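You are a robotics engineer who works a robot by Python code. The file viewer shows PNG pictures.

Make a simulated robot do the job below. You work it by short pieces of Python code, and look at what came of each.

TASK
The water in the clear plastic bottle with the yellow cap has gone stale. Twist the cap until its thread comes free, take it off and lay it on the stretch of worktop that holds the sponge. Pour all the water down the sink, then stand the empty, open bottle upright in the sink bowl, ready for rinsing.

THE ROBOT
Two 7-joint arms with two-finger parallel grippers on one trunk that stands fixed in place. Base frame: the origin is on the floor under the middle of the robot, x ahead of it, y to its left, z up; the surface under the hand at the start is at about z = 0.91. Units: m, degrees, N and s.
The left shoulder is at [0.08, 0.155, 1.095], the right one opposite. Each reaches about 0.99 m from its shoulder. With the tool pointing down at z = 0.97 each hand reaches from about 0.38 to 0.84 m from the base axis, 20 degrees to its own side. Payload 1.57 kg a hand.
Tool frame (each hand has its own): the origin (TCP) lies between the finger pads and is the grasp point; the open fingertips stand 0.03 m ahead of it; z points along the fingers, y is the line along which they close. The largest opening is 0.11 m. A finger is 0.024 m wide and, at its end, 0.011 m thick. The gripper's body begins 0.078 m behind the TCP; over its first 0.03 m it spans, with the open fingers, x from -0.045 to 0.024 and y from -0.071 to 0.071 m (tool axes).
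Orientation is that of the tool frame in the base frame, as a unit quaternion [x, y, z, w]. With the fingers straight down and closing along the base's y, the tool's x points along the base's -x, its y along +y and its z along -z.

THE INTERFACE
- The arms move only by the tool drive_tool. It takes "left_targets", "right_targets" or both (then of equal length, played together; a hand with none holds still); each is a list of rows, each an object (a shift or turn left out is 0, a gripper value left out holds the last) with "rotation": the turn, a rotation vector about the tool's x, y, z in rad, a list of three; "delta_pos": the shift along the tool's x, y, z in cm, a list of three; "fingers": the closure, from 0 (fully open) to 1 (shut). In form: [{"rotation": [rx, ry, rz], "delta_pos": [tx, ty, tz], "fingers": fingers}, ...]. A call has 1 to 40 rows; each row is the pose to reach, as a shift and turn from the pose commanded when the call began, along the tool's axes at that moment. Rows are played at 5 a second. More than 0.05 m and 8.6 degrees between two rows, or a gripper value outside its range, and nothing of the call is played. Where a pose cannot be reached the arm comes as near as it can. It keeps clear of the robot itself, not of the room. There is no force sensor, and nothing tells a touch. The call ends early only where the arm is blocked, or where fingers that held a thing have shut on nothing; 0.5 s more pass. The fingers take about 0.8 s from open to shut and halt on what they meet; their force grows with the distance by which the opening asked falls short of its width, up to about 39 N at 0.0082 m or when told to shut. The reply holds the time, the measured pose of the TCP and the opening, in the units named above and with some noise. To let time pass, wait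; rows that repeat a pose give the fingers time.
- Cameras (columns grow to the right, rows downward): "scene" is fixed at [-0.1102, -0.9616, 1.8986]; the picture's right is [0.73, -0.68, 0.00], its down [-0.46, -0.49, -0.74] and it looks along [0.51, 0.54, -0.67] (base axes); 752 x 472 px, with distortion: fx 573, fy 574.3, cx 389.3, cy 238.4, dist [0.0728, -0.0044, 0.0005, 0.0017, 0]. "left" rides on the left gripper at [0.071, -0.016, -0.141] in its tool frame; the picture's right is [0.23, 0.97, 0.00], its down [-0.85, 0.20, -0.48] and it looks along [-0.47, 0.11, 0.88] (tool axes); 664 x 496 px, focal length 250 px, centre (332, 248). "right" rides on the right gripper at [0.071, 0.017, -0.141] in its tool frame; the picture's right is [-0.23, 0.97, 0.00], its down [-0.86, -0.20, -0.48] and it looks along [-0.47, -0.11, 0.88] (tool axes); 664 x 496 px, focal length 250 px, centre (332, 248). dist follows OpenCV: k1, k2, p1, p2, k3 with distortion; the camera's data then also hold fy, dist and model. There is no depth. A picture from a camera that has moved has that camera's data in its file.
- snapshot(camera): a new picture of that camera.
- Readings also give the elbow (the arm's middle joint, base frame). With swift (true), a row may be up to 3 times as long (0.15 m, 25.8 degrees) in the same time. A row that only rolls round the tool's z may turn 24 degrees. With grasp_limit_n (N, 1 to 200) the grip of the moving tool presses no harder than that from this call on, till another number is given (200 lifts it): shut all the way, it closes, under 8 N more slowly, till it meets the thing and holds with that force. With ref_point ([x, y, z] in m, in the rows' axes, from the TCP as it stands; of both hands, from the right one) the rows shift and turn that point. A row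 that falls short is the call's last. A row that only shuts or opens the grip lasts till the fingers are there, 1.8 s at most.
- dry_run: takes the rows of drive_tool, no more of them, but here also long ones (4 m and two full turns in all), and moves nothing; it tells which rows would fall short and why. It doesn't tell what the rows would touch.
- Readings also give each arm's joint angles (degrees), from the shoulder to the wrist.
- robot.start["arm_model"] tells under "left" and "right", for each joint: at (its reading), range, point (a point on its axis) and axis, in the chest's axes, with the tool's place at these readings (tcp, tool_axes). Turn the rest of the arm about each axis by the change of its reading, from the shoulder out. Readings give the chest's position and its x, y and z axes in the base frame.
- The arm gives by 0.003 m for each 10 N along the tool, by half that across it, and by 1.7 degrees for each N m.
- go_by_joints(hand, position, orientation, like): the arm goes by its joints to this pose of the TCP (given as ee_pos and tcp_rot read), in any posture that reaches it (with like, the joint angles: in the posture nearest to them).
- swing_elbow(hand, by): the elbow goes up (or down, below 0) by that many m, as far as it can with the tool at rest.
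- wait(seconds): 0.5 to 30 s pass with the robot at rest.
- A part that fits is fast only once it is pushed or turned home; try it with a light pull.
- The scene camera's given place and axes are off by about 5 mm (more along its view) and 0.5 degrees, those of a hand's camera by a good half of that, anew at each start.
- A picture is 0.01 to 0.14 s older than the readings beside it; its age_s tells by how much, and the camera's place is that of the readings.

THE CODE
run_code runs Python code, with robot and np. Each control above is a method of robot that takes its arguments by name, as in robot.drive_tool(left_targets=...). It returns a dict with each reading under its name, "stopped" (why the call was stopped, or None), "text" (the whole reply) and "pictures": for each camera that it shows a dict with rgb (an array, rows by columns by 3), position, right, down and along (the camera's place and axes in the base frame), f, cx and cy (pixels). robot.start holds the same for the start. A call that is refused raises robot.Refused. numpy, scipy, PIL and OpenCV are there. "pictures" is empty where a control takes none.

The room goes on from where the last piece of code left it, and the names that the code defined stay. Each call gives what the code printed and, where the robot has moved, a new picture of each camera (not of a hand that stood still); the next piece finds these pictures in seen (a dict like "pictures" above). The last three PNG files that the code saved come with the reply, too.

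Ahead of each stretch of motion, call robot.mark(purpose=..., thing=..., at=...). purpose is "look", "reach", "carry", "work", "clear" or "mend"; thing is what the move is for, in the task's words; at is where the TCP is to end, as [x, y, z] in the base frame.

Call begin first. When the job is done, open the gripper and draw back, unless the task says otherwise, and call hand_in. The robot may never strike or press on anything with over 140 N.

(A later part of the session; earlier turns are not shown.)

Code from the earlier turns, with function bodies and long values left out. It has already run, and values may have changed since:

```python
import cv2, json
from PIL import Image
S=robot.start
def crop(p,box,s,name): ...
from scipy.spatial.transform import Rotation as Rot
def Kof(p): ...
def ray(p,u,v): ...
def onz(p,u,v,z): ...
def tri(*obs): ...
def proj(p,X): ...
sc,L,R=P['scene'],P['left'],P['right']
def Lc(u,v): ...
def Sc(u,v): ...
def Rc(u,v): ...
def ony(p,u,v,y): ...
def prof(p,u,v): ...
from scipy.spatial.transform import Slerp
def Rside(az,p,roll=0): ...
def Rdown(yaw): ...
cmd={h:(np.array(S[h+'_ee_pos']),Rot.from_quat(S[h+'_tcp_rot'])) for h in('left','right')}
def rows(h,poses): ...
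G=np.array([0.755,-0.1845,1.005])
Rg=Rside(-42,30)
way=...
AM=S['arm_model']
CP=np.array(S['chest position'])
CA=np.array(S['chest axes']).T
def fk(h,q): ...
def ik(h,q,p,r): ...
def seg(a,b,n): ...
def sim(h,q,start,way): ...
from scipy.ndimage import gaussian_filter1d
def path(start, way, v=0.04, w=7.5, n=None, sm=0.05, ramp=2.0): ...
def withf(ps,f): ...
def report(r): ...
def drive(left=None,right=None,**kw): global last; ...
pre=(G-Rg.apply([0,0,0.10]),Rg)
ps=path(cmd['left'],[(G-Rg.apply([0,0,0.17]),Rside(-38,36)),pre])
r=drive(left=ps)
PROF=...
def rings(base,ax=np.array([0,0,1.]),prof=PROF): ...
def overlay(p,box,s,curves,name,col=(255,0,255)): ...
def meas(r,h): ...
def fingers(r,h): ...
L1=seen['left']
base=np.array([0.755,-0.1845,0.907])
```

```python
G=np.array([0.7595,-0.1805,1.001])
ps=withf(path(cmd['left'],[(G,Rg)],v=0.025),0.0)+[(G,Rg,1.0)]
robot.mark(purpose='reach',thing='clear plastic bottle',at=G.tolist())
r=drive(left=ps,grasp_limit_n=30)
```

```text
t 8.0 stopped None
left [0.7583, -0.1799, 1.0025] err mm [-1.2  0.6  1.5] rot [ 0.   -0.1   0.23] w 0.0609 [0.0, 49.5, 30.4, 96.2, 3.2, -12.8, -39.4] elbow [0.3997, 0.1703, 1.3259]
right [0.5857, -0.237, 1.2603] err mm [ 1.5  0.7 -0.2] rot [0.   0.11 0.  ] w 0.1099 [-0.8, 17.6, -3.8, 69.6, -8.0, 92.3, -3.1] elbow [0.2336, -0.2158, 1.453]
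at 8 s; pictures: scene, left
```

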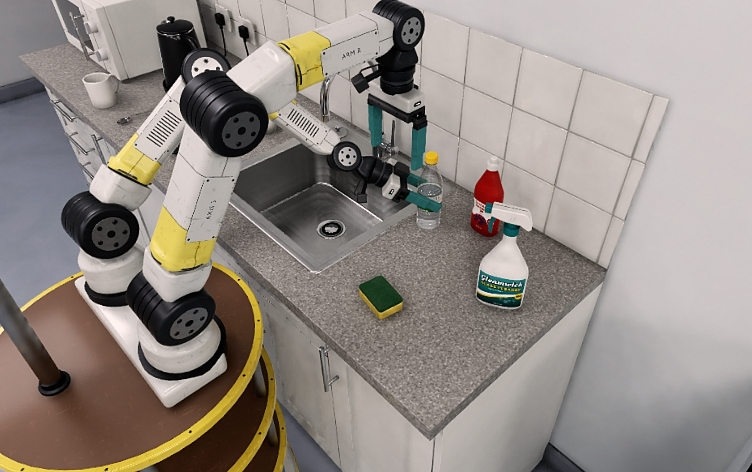

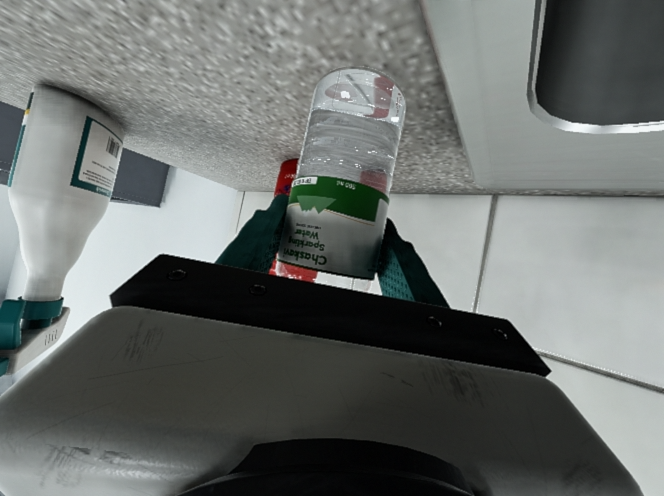

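```python
L2=seen['left']; r2=r; SC2=seen['scene']
base=np.array([0.7587,-0.1804,0.91])
PROF=[(0.0,0.025),(0.012,0.0315),(0.060,0.032),(0.111,0.032),(0.133,0.031),(0.162,0.023),(0.185,0.013),(0.195,0.0155),(0.211,0.0155)]
overlay(L2,(240,50,440,300),5,rings(base,prof=PROF)+fingers(r,'left'),'a.png')
H=np.array([0.62,-0.13,1.031])
wayR=[([0.62,-0.13,1.225],Rdown(-80)),([0.62,-0.13,1.225],Rdown(-150)),([0.62,-0.13,1.167],Rdown(-150)),([0.62,-0.13,1.167],Rdown(-40)),([0.62,-0.13,1.167],Rdown(70)),([0.62,-0.13,1.167],Rdown(175))]
sim('right',r['right_joint angles'],cmd['right'],wayR)
print(robot.dry_run(right_targets=rows('right',wayR),left_targets=rows('left',[(H,Rg)]*6))['text'])
```

```text
[-18.  25. -14.  68.  -3.  88.  85.] elbow [ 0.27 -0.16  1.44] wrist [ 0.62  -0.13   1.468]
[-26.  26. -27.  68.   2.  88. 151.] elbow [ 0.27 -0.14  1.44] wrist [ 0.62  -0.13   1.468]
[-26.  26. -27.  78.   2.  79. 151.] elbow [ 0.27 -0.14  1.44] wrist [ 0.62 -0.13  1.41]
[-12.  24.  -6.  78.  -7.  79.  48.] elbow [ 0.27 -0.17  1.44] wrist [ 0.62 -0.13  1.41]
[  2.  25.  14.  78. -15.  80. -56.] elbow [ 0.28 -0.21  1.43] wrist [ 0.62 -0.13  1.41]
[  14.   27.   34.   78.  -24.   83. -154.] elbow [ 0.29 -0.24  1.42] wrist [ 0.62 -0.13  1.41]
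every row is in reach
at 8 s; pictures: scene, a.png
```

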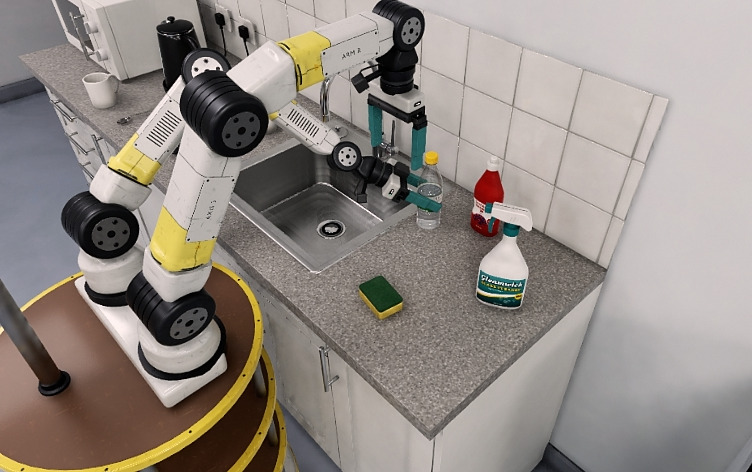

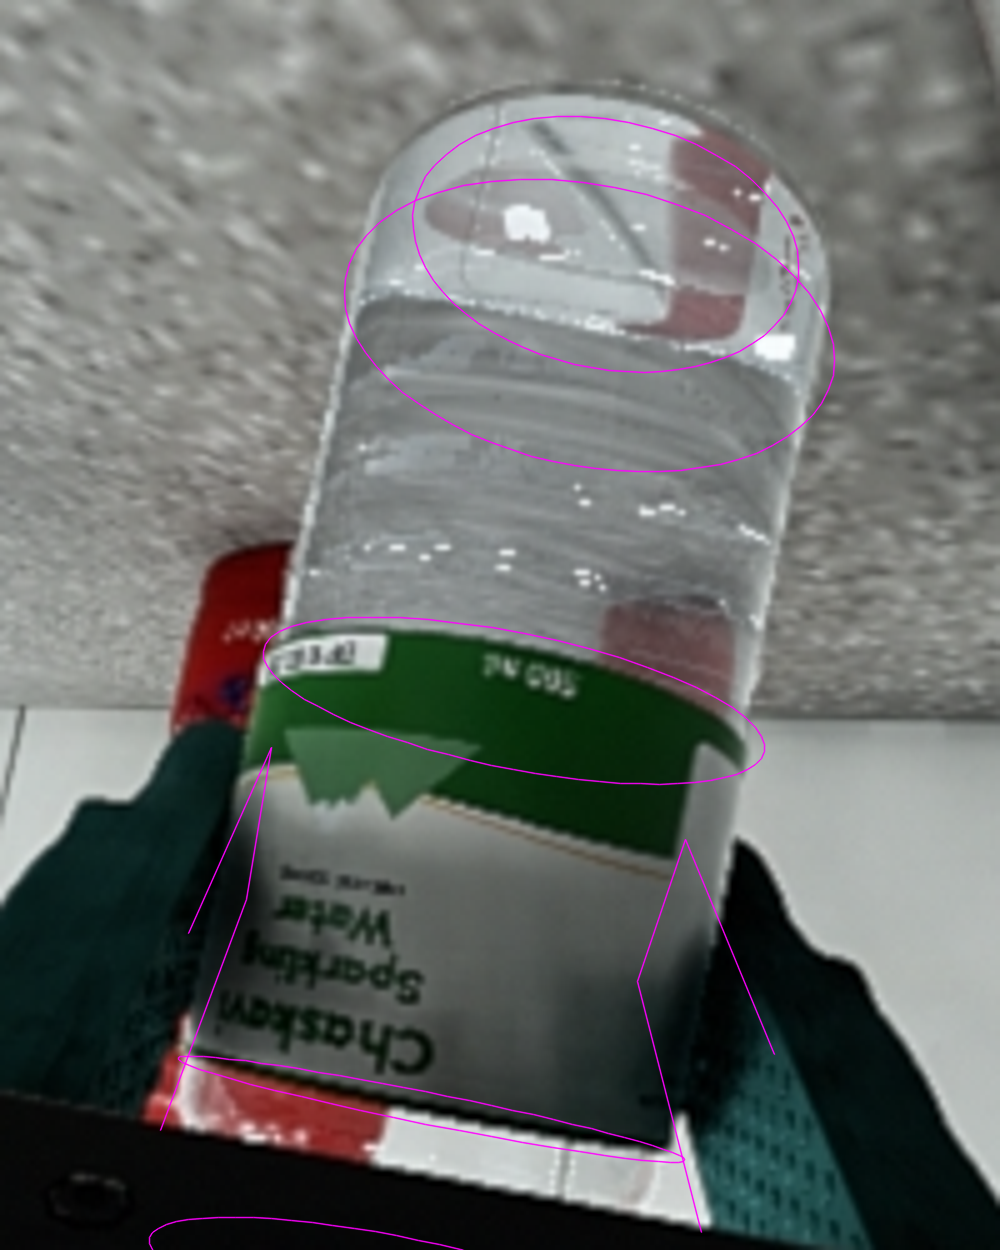

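```python
pl=path(cmd['left'],[(G+[-0.008,0.003,0.03],Rg),(H,Rg)],v=0.015,n=15); pl+= [pl[-1]]*5
pr=path(cmd['right'],[([0.62,-0.13,1.215],Rdown(-150))],n=20,ramp=2)
pr=withf(pr,np.linspace(0.02,0.48,20))
robot.mark(purpose='reach',thing='yellow cap',at=[0.62,-0.13,1.167])
r=drive(left=pl,right=pr); print(r['text'][-400:])
```

```text
t 12.5 stopped None
left [0.619, -0.128, 1.0302] err mm [-1.   2.  -0.8] rot [-0.05  0.03  0.16] w 0.0607 [10.2, 33.6, 38.8, 125.6, 3.2, -25.2, -35.6] elbow [0.3218, 0.2235, 1.3998]
right [0.6215, -0.1287, 1.2134] err mm [ 1.5  1.3 -1.6] rot [-0.03  0.11 -0.2 ] w 0.0571 [-25.5, 25.3, -26.2, 70.8, 1.8, 86.4, 151.7] elbow [0.2657, -0.138, 1.4406]
6, 0.257, -0.001, 0.0]
right_gripper_width: 0.0571
right_joint angles: [-25.5, 25.3, -26.2, 70.8, 1.8, 86.4, 151.7]
right_elbow: [0.2657, -0.138, 1.4406]
left joints allow a turn about the tool's z of: [210.0, -320.0]
right joints allow a turn about the tool's z of: [50.0, -350.0]
chest position: [0.0837, -0.0004, 1.095]
chest axes: [[1.0, 0.0, -0.0035], [0.0, 1.0, 0.0001], [0.0035, -0.0001, 1.0]]
at 12 s; pictures: scene, right, left
```

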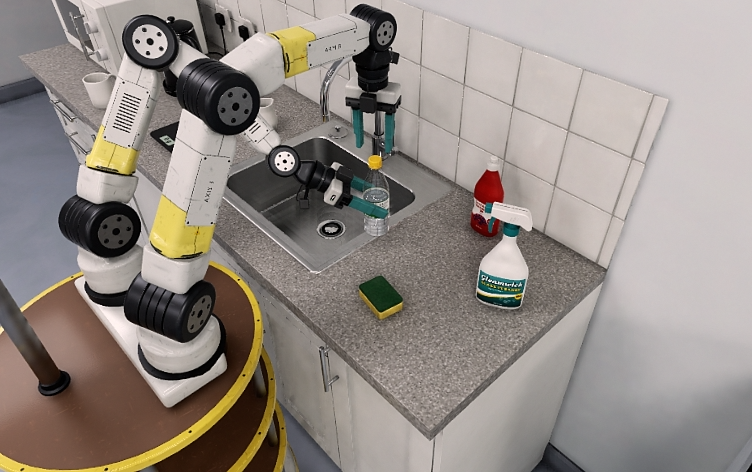

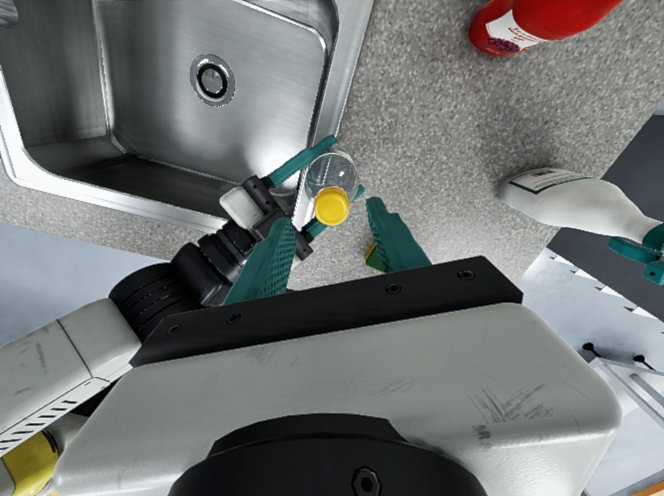

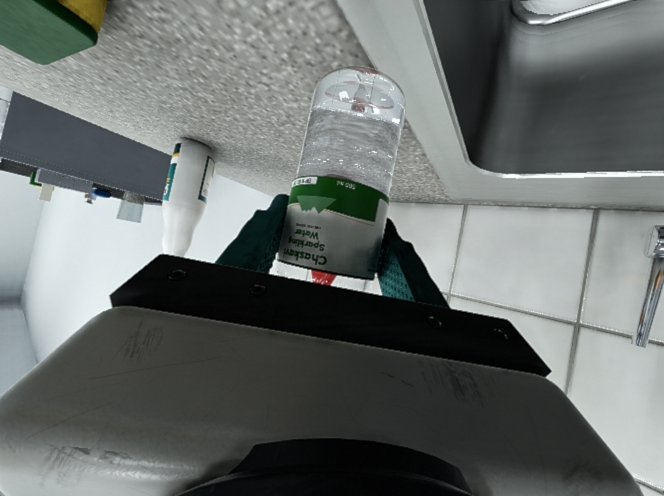

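```python
r3=r; R3=seen['right']; SC3=seen['scene']; L3=seen['left']
cap=[(0,0.0155),(-0.016,0.0155)]
c0=np.array([0.6195,-0.1285,1.149])
overlay(R3,(270,160,410,270),9,rings(c0,prof=cap)+fingers(r,'right'),'a.png')
overlay(SC3,(335,110,415,190),13,rings(c0,prof=cap)+fingers(r,'right'),'b.png')
```

```text
at 12 s; pictures: a.png, b.png
```

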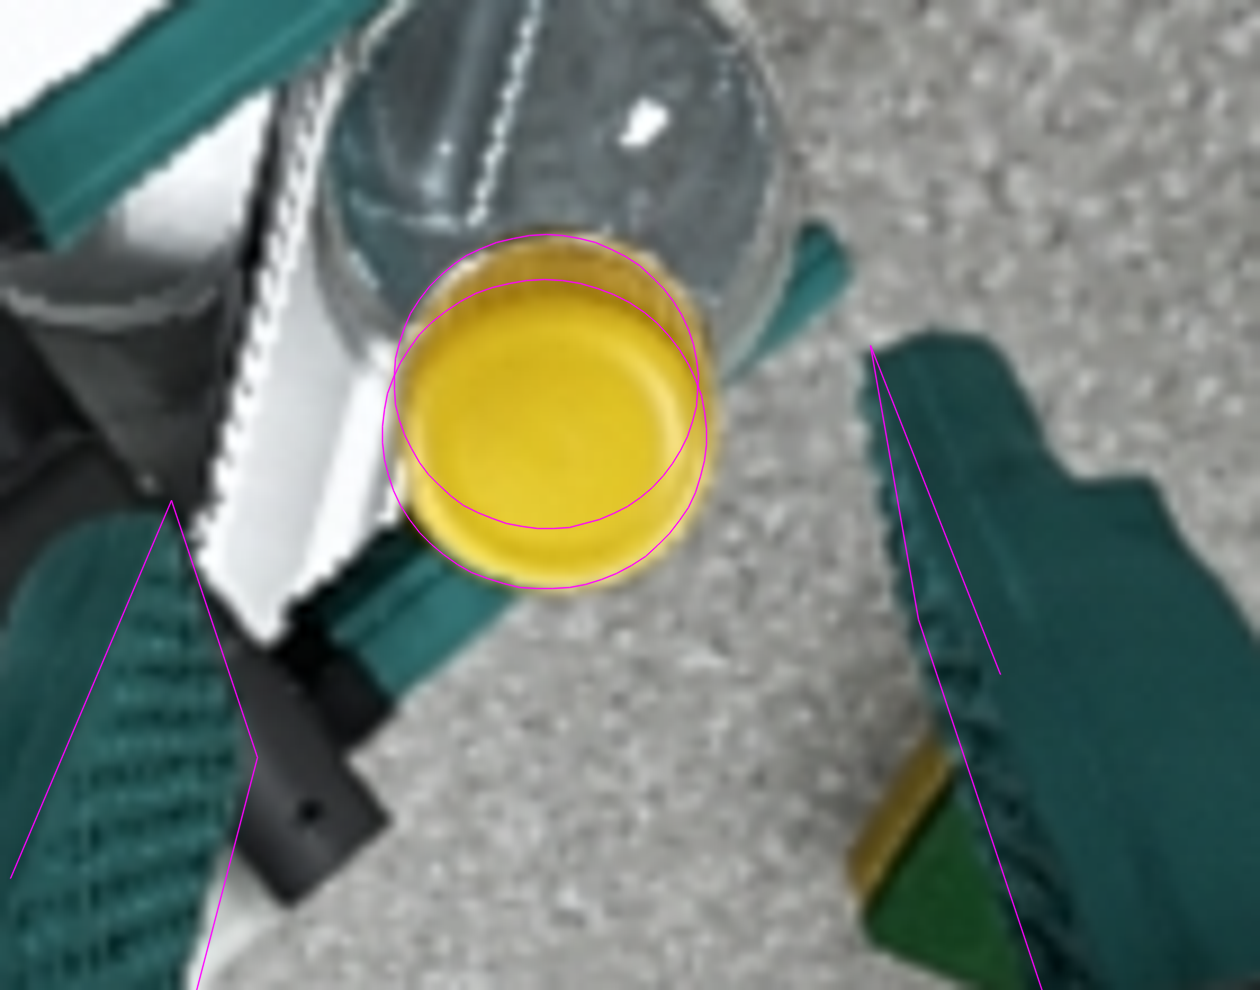

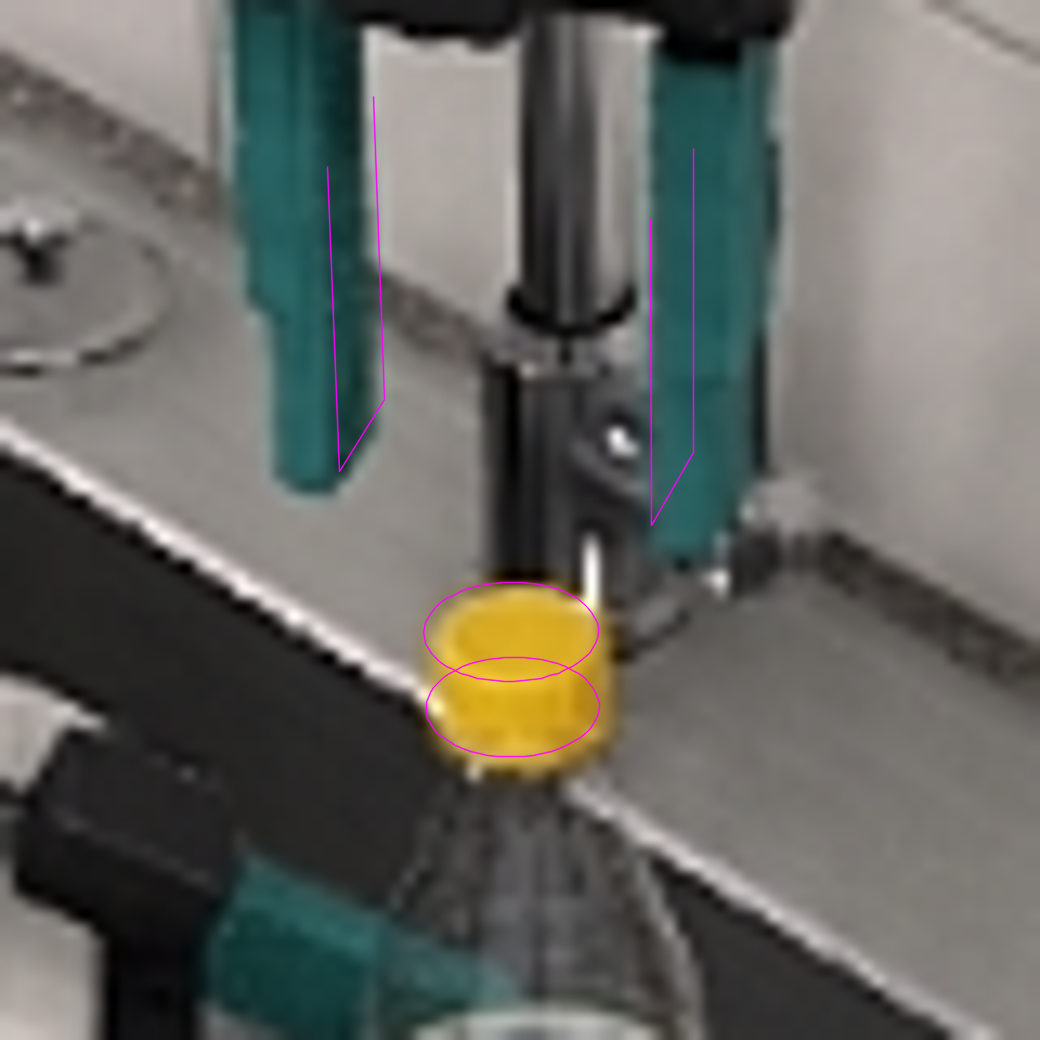

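```python
ss=[robot.snapshot(camera='right') for i in range(4)]
print(ss[0].keys())
for s in ss: print(s.get('right_ee_pos'),s['pictures']['right']['position'])
print(R3['position'], np.array(r3['right_ee_pos'])+Rot.from_quat(r3['right_tcp_rot']).apply([0.071,0.017,-0.141]))
overlay(L,(25,275,85,320),20,rings([0.756,-0.1824,1.1229],prof=[(0,0.015),(-0.015,0.0153),(-0.02,0.0153)]),'a.png')
```

```text
dict_keys(['stopped', 'text', 'taken', 'pictures'])
None [ 0.6901 -0.1096  1.3546]
None [ 0.6901 -0.1096  1.3546]
None [ 0.6901 -0.1096  1.3546]
None [ 0.6901 -0.1096  1.3546]
[ 0.6901 -0.1096  1.3546] [ 0.6918 -0.1081  1.3543]
at 12 s; pictures: a.png
```

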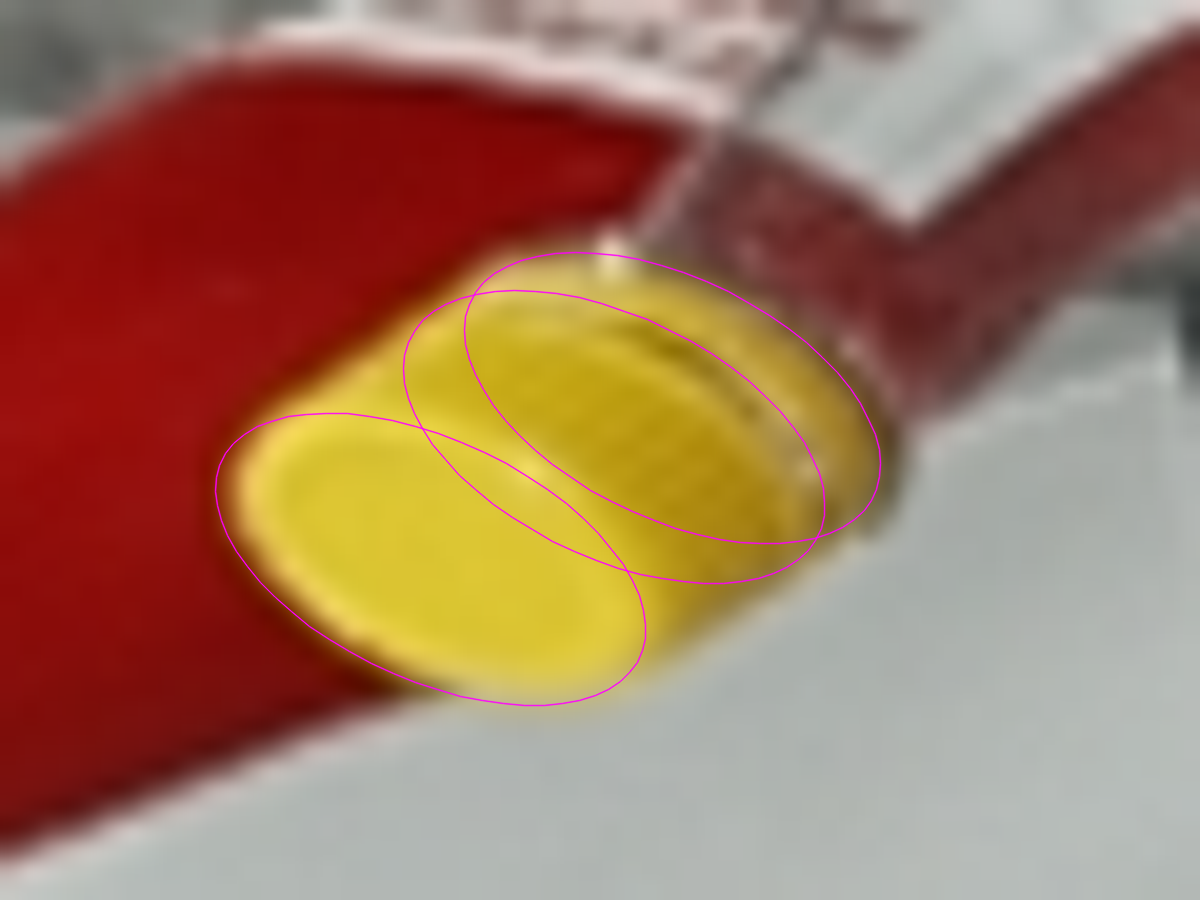

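```python
C=np.array([0.6198,-0.1306,1.1695])
robot.mark(purpose='reach',thing='yellow cap',at=C.tolist())
r=drive(right=path(cmd['right'],[(C,Rdown(-150))],n=5))
r4=r;R4=seen['right'] if False else robot.snapshot(camera='right')['pictures']['right']; SC4=robot.snapshot(camera='scene')['pictures']['scene']
def tcp_cam(p,h):
    Mt={'right':np.array([[-0.2282,0.9736,0],[-0.8549,-0.2002,-0.4785],[-0.4658,-0.1095,0.8781]]),'left':np.array([[0.2251,0.9743,0],[-0.8561,0.1978,-0.4775],[-0.4652,0.1075,0.8786]])}[h]
    Rr=Rot.from_matrix(np.array([p['right'],p['down'],p['along']]).T@Mt)
    return np.array(p['position'])-Rr.apply([0.071,0.017 if h=='right' else -0.016,-0.141]),Rr
def fing(p,h,w):
    t,q=tcp_cam(p,h); w=w/2
    return [t+q.apply([[.012,s*w,-.03],[.012,s*w,.03],[-.012,s*w,.03],[-.012,s*w,-.03]]) for s in(1,-1)]
t,q=tcp_cam(R4,'right'); print(t,tcp_cam(R3,'right')[0],tcp_cam(R,'right')[0])
cap=[(0,0.015),(-0.014,0.0153)]
overlay(R4,(270,170,410,280),9,rings(t-[0,0,0.018],prof=cap)+fing(R4,'right',r['right_gripper_width']),'a.png')
overlay(SC4,(335,110,415,190),13,rings(t-[0,0,0.018],prof=cap)+fing(R4,'right',r['right_gripper_width']),'b.png')
```

```text
t 14.5 stopped None
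left [0.6189, -0.1279, 1.0303] err mm [-1.1  2.1 -0.7] rot [-0.05  0.03  0.16] w 0.0607 [10.2, 33.6, 38.8, 125.6, 3.2, -25.2, -35.6] elbow [0.3218, 0.2235, 1.3998]
right [0.6195, -0.1301, 1.1677] err mm [-0.3  0.5 -1.8] rot [ 0.11  0.03 -0.2 ] w 0.0571 [-25.7, 25.2, -26.2, 78.4, 1.8, 78.9, 151.5] elbow [0.2668, -0.1395, 1.4403]
[ 0.6182 -0.1299  1.1675] [ 0.62   -0.13    1.2136] [ 0.5852 -0.2392  1.2603]
at 15 s; pictures: scene, right, a.png, b.png
```

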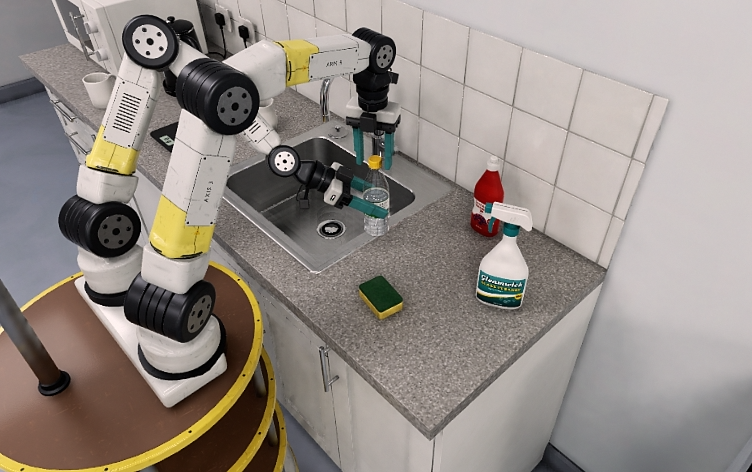

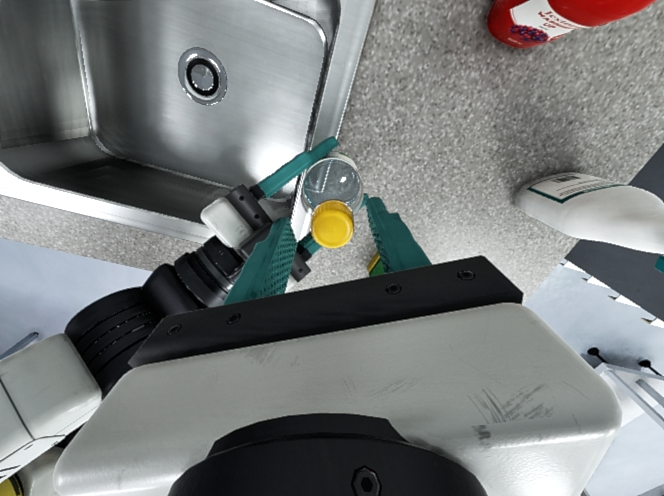

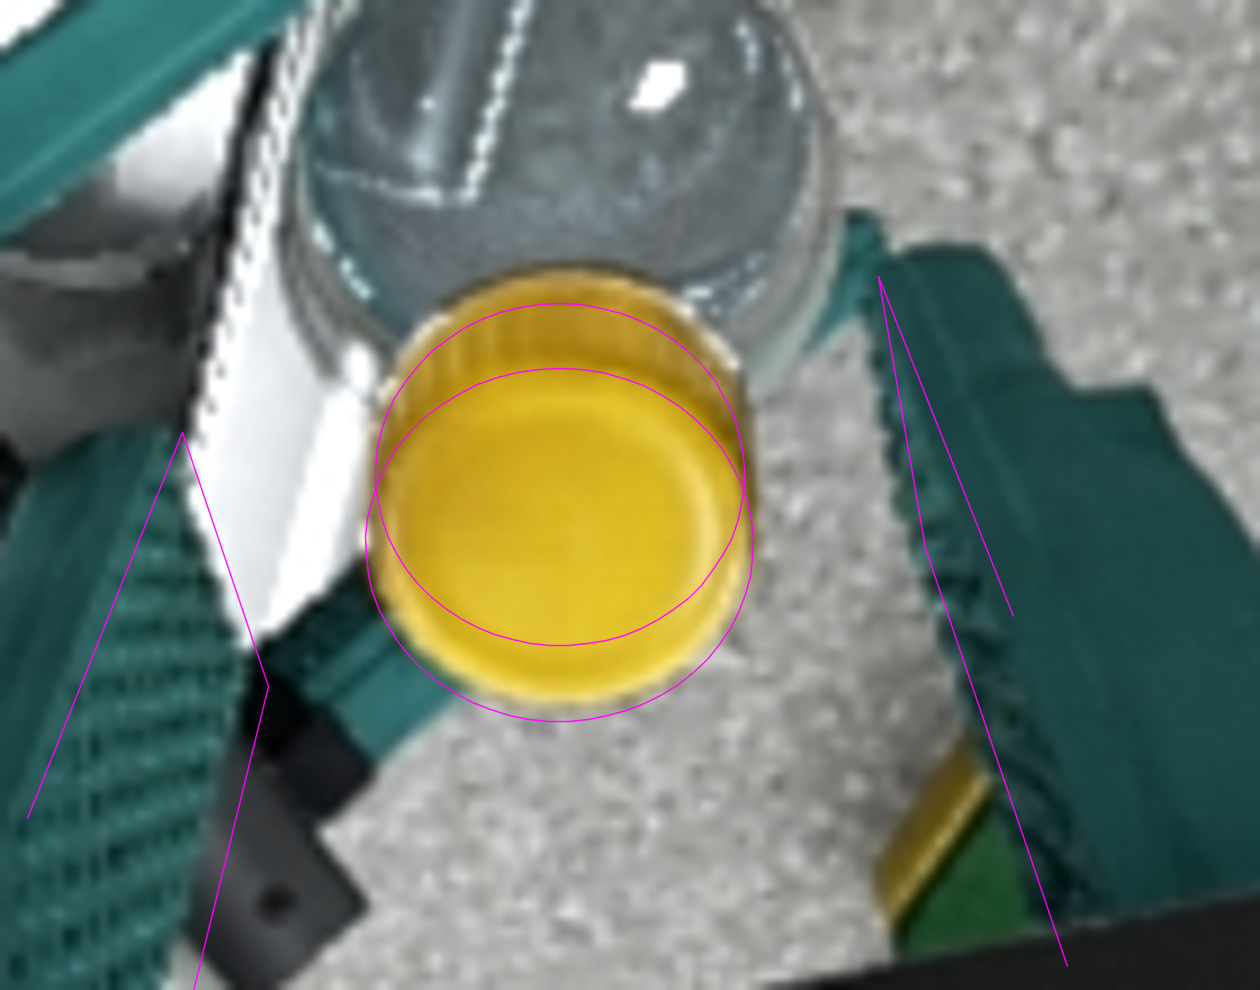

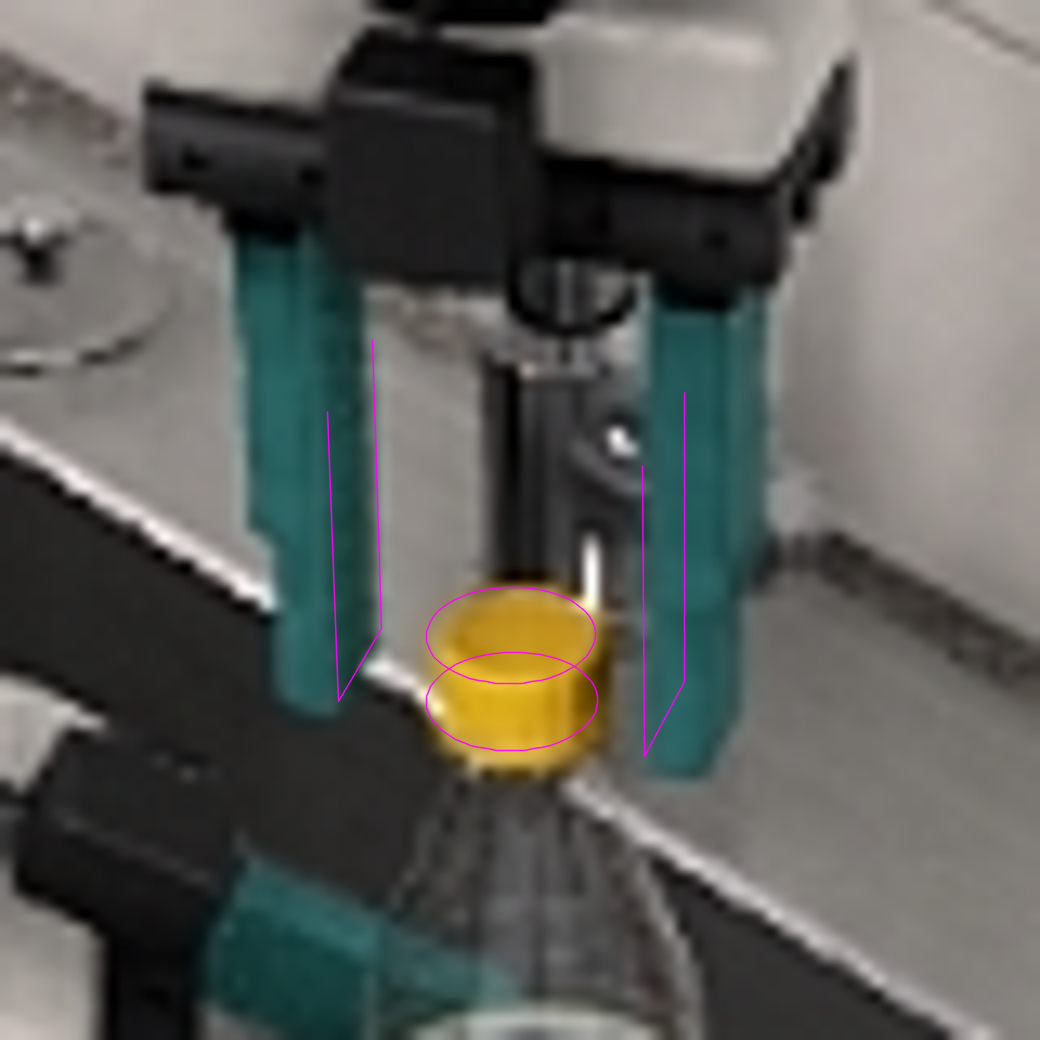

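```python
C=C+[0.0004,-0.0007,0.0007]
robot.mark(purpose='work',thing='yellow cap',at=C.tolist())
ps=[(C,Rdown(-150),0.48),(C,Rdown(-150),1.0)]
for a in [5,15,30,48,66,84,102,115,120]: ps.append((C+[0,0,0.0025*a/360],Rdown(-150+a),1.0))
try:
    r=drive(right=ps,grasp_limit_n=200)
except robot.Refused as e: print('refused',e)
```

```text
t 17.6 stopped None
left [0.6169, -0.128, 1.0318] err mm [-3.1  2.   0.8] rot [ 0.08 -0.31 -0.54] w 0.0607 [10.8, 33.7, 39.2, 125.7, 2.2, -25.0, -35.6] elbow [0.3227, 0.2246, 1.3953]
right [0.6199, -0.1304, 1.1707] err mm [-0.3  0.9 -0.3] rot [-0.53 -0.21 -0.02] w 0.0303 [-11.0, 23.5, -4.0, 78.1, -8.2, 79.5, 38.9] elbow [0.2664, -0.1757, 1.4434]
at 18 s; pictures: scene, right
```

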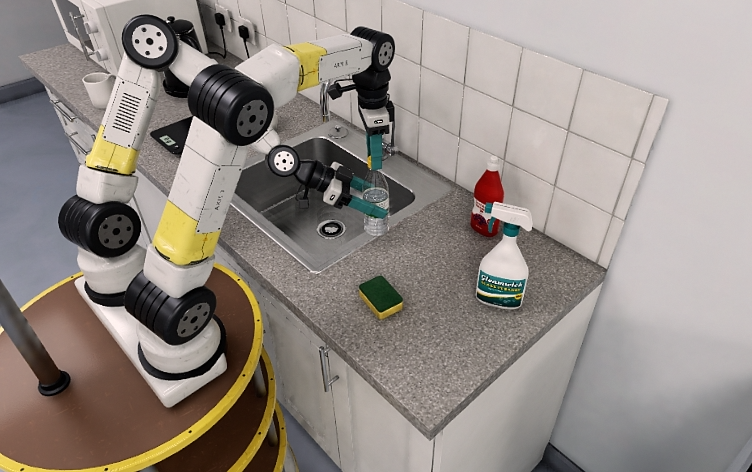

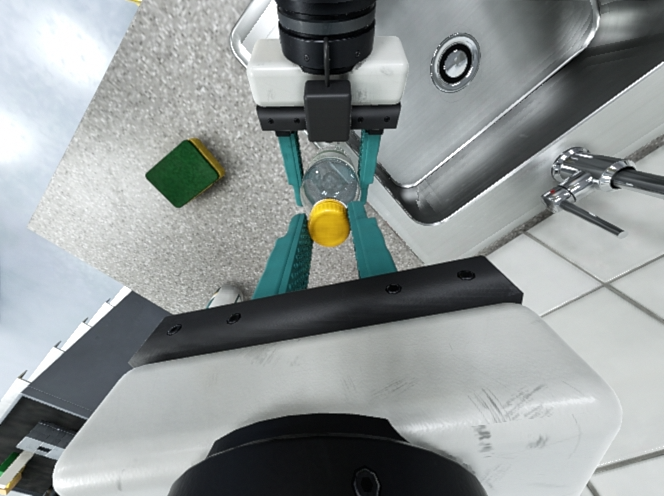

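```python
def snap(c): return robot.snapshot(camera=c)['pictures'][c]
L5=snap('left'); R5=seen['right']; SC5=seen['scene']
def side(ps,box,s,name):
    ims=[np.array(Image.fromarray(p['rgb']).crop(box).resize(((box[2]-box[0])*s,(box[3]-box[1])*s),Image.BICUBIC)) for p in ps]; Image.fromarray(np.hstack(ims)).save(name)
side([L3,L5],(250,50,430,300),4,'a.png')
t,q=tcp_cam(R5,'right'); print(t,tcp_cam(L3,'left')[0],tcp_cam(L5,'left')[0])
overlay(R5,(270,170,410,280),9,rings(t+q.apply([0,0,0.018]),q.apply([0,0,-1]),prof=cap)+fing(R5,'right',r['right_gripper_width']),'b.png')
side([SC4,SC5],(345,130,405,240),10,'c.png')
```

```text
[ 0.6188 -0.1309  1.1707] [ 0.6191 -0.1291  1.0305] [ 0.6198 -0.1294  1.0312]
at 18 s; pictures: a.png, b.png, c.png
```

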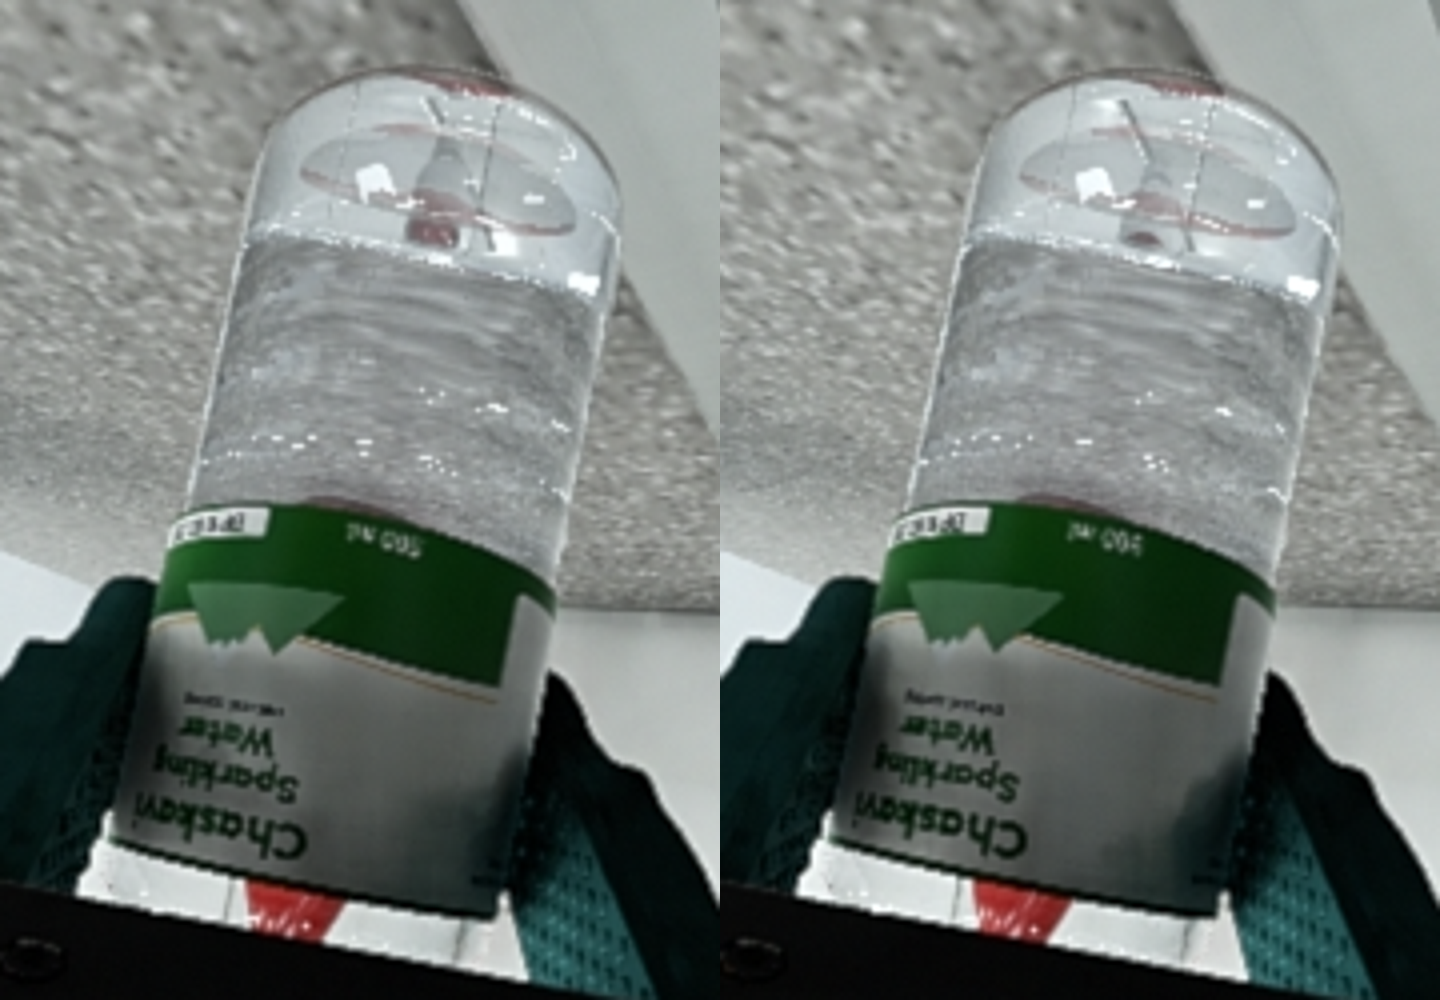

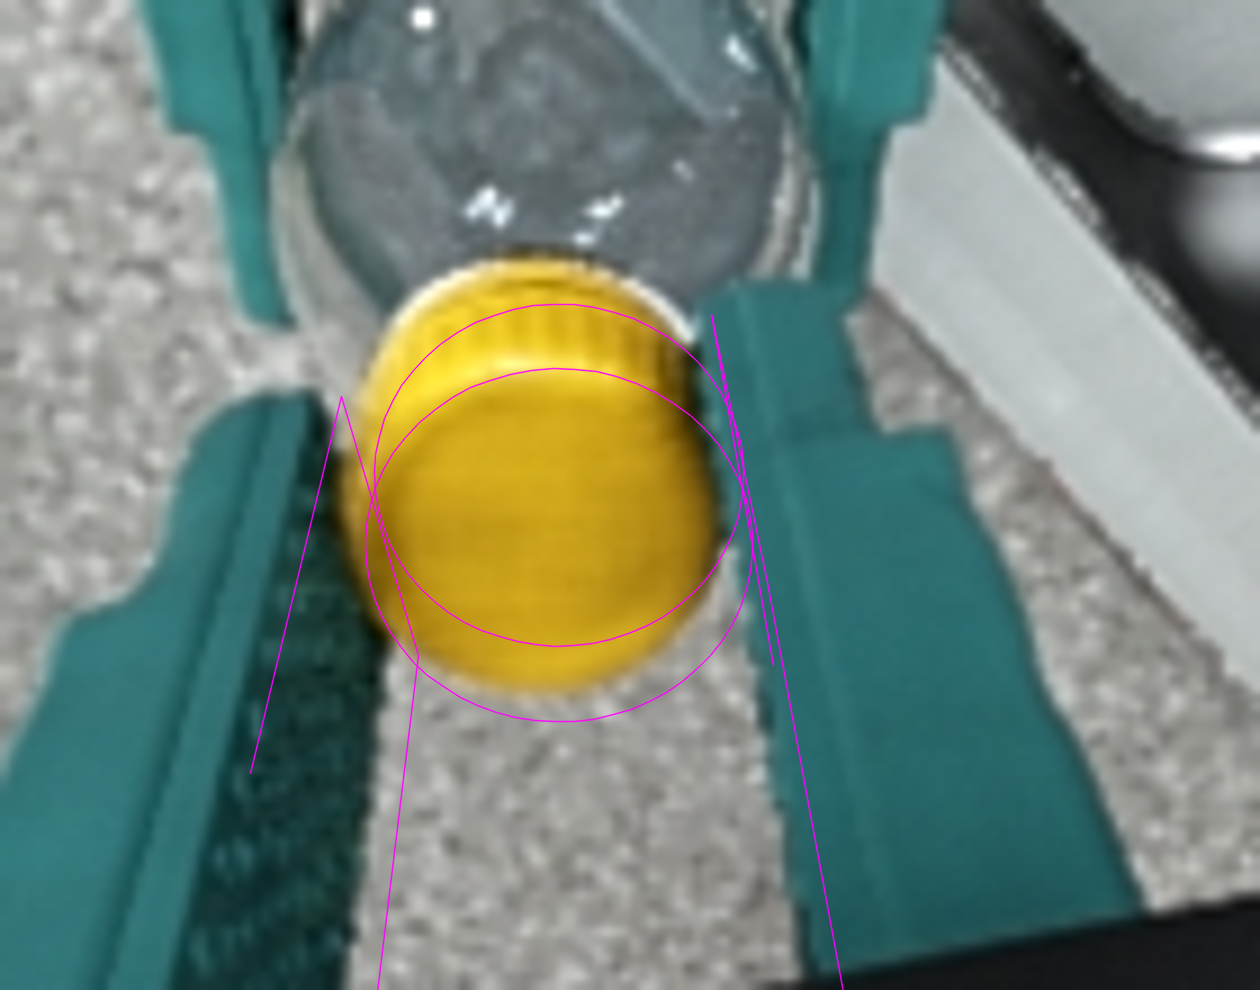

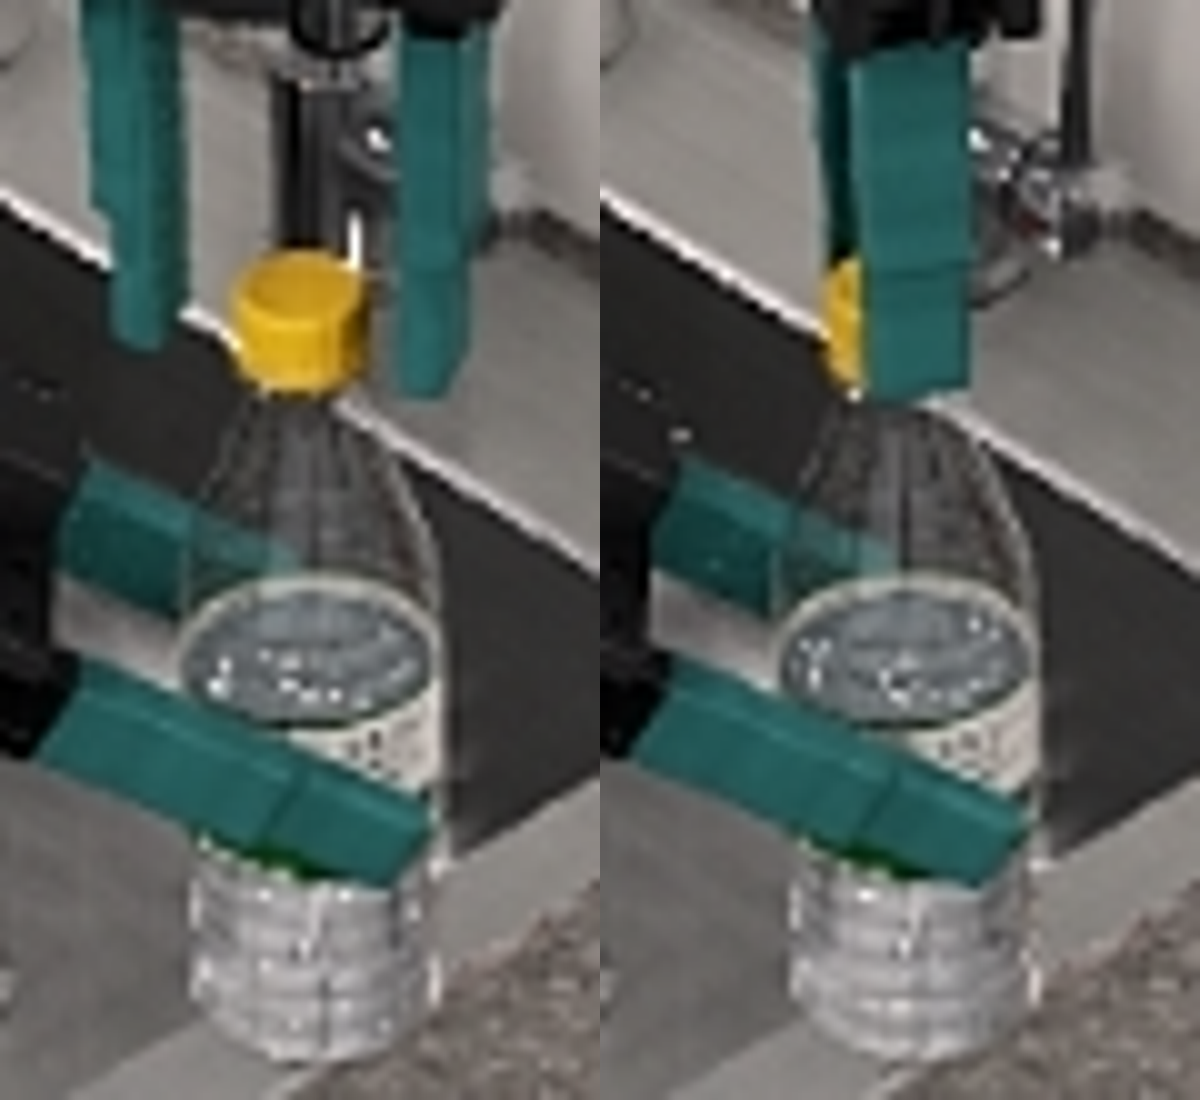

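```python
print([l for l in r['text'].split('\n') if 'allow' in l])
A=[126,140,158,176,194,212,230,248,266,284,302,320,334,340]
ps=[(C+[0,0,0.003*a/360],Rdown(-150+a),1.0) for a in A]
def rows(h,poses):
    p0,r0=cmd[h]; out=[]; prev=np.zeros(3)
    for q in poses:
        v=(r0.inv()*q[1]).as_rotvec(); n=np.linalg.norm(v)
        if n>1e-6:
            v2=v*(n-2*np.pi)/n
            if np.linalg.norm(v2-prev)<np.linalg.norm(v-prev): v=v2
        prev=v
        d={'delta_pos':(r0.inv().apply(np.array(q[0])-p0)*100).tolist(),'rotation':v.tolist()}
        if len(q)>2 and q[2] is not None: d['fingers']=float(q[2])
        out.append(d)
    return out
d=robot.dry_run(right_targets=rows('right',ps))['text']; print(d)
if 'every row' in d:
    robot.mark(purpose='work',thing='yellow cap',at=ps[-1][0].tolist())
    r=drive(right=ps); print([l for l in r['text'].split('\n') if 'allow' in l])
    R6=snap('right');SC6=snap('scene');L6=snap('left')
    print(tcp_cam(R6,'right')[0],tcp_cam(L6,'left')[0])
    side([R4,R5,R6],(295,180,365,260),7,'a.png'); side([SC4,SC6],(350,135,400,195),14,'b.png')
```

```text
["right joints allow a turn about the tool's z of: [170.0, -240.0]"]
every row is in reach
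t 20.9 stopped None
left [0.6186, -0.1295, 1.0317] err mm [-1.4  0.5  0.7] rot [-0.06  0.14 -0.01] w 0.0607 [10.3, 33.6, 38.9, 125.6, 3.0, -25.0, -35.4] elbow [0.3226, 0.2249, 1.3955]
right [0.6198, -0.1302, 1.1731] err mm [-0.4  1.1  0.1] rot [-0.02  0.23  0.33] w 0.0303 [15.6, 26.8, 36.0, 77.5, -24.4, 83.8, -169.1] elbow [0.284, -0.241, 1.4204]
["right joints allow a turn about the tool's z of: [360.0, -20.0]"]
[ 0.6183 -0.1293  1.1727] [ 0.6192 -0.1308  1.0312]
at 21 s; pictures: scene, right, a.png, b.png
```

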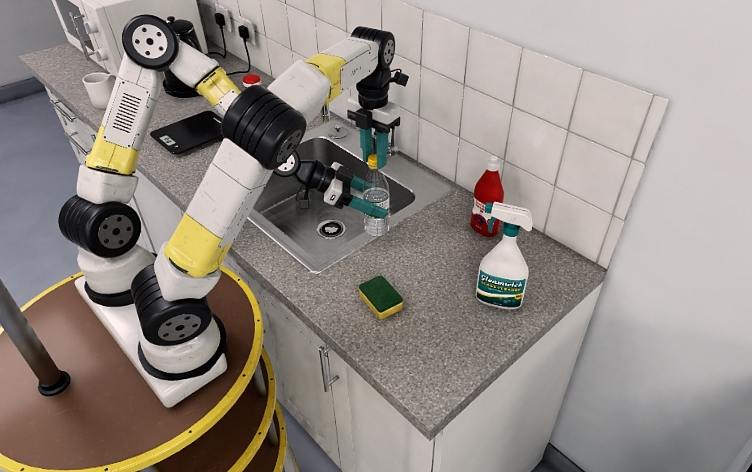

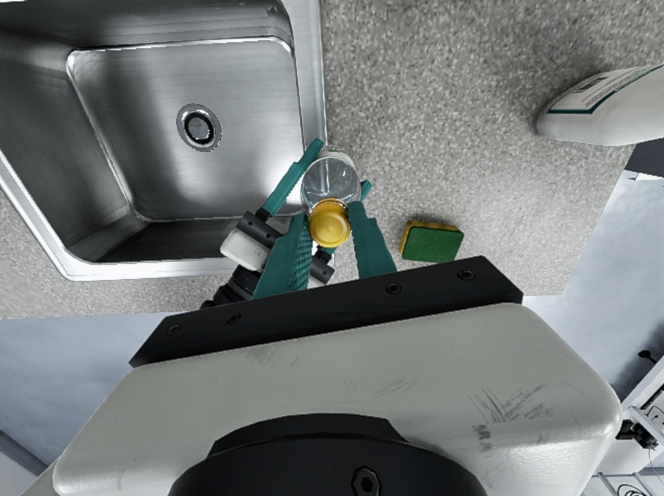

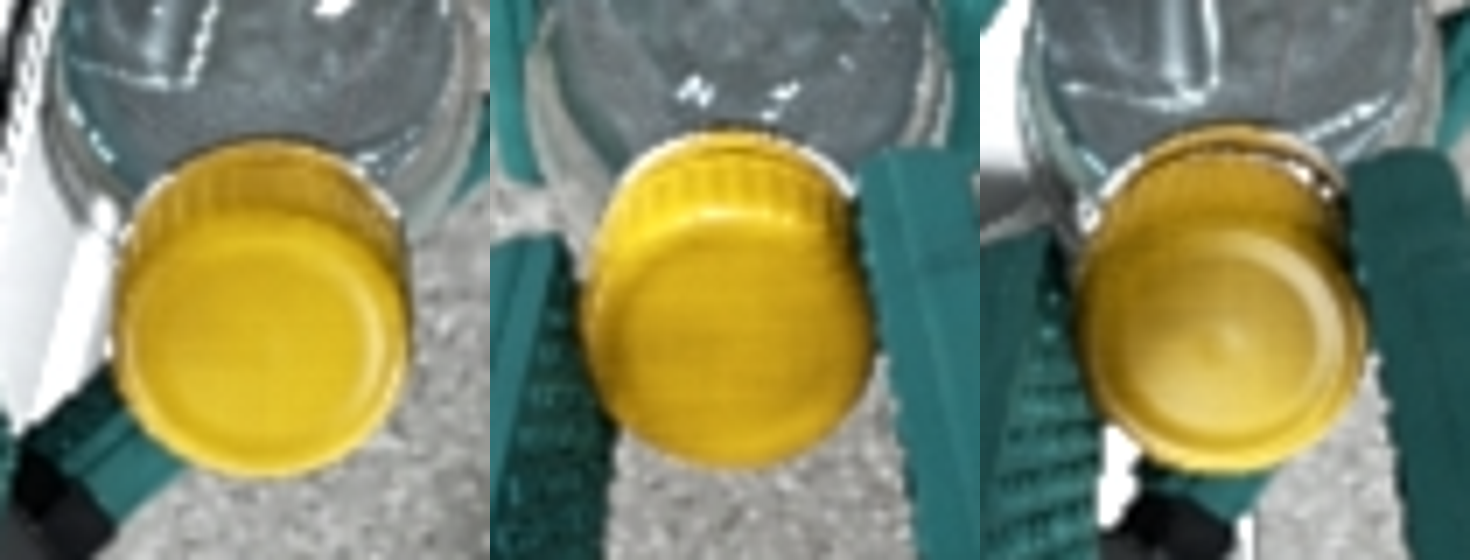

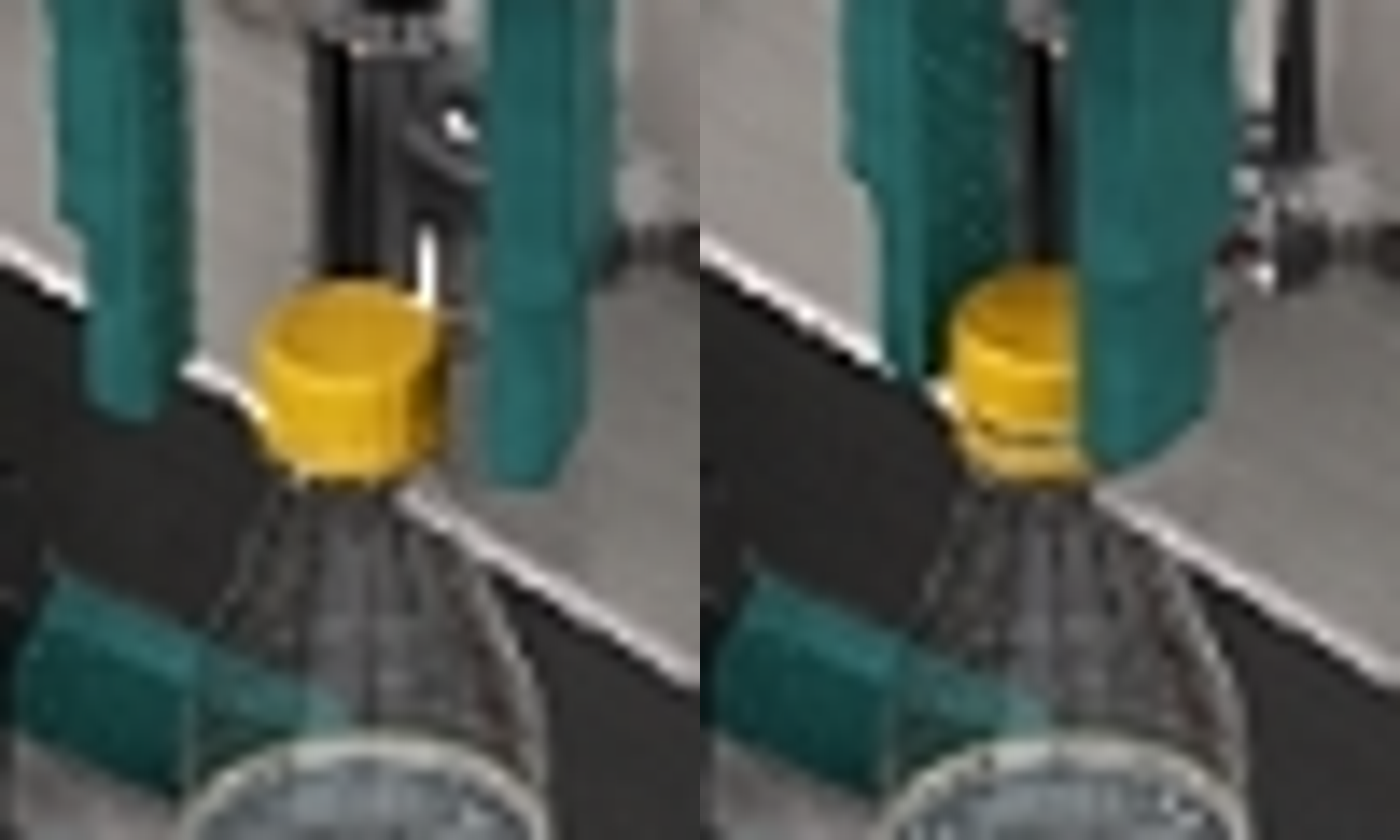

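```python
p0,q0=cmd['right']
robot.mark(purpose='work',thing='yellow cap',at=(p0+[0,0,0.004]).tolist())
r=drive(right=[(p0+[0,0,dz],q0,1.0) for dz in(0.0012,0.0028,0.004)])
R7=snap('right');SC7=snap('scene');L7=snap('left')
print(tcp_cam(R7,'right')[0],tcp_cam(L7,'left')[0])
side([R6,R7],(295,145,365,260),8,'a.png'); side([SC6,SC7],(350,135,400,195),14,'b.png')
```

```text
t 21.7 stopped None
left [0.6185, -0.1295, 1.0319] err mm [-1.5  0.5  0.9] rot [0.04 0.1  0.04] w 0.0607 [10.2, 33.5, 38.9, 125.6, 3.1, -24.9, -35.5] elbow [0.3219, 0.2229, 1.3959]
right [0.6191, -0.1303, 1.1751] err mm [-1.1  1.  -1.9] rot [-0.01  0.11  0.1 ] w 0.0303 [15.5, 26.8, 36.0, 77.3, -24.3, 84.1, -168.9] elbow [0.2837, -0.2418, 1.4263]
[ 0.6185 -0.1301  1.175 ] [ 0.6191 -0.1308  1.0314]
at 22 s; pictures: scene, a.png, b.png
```

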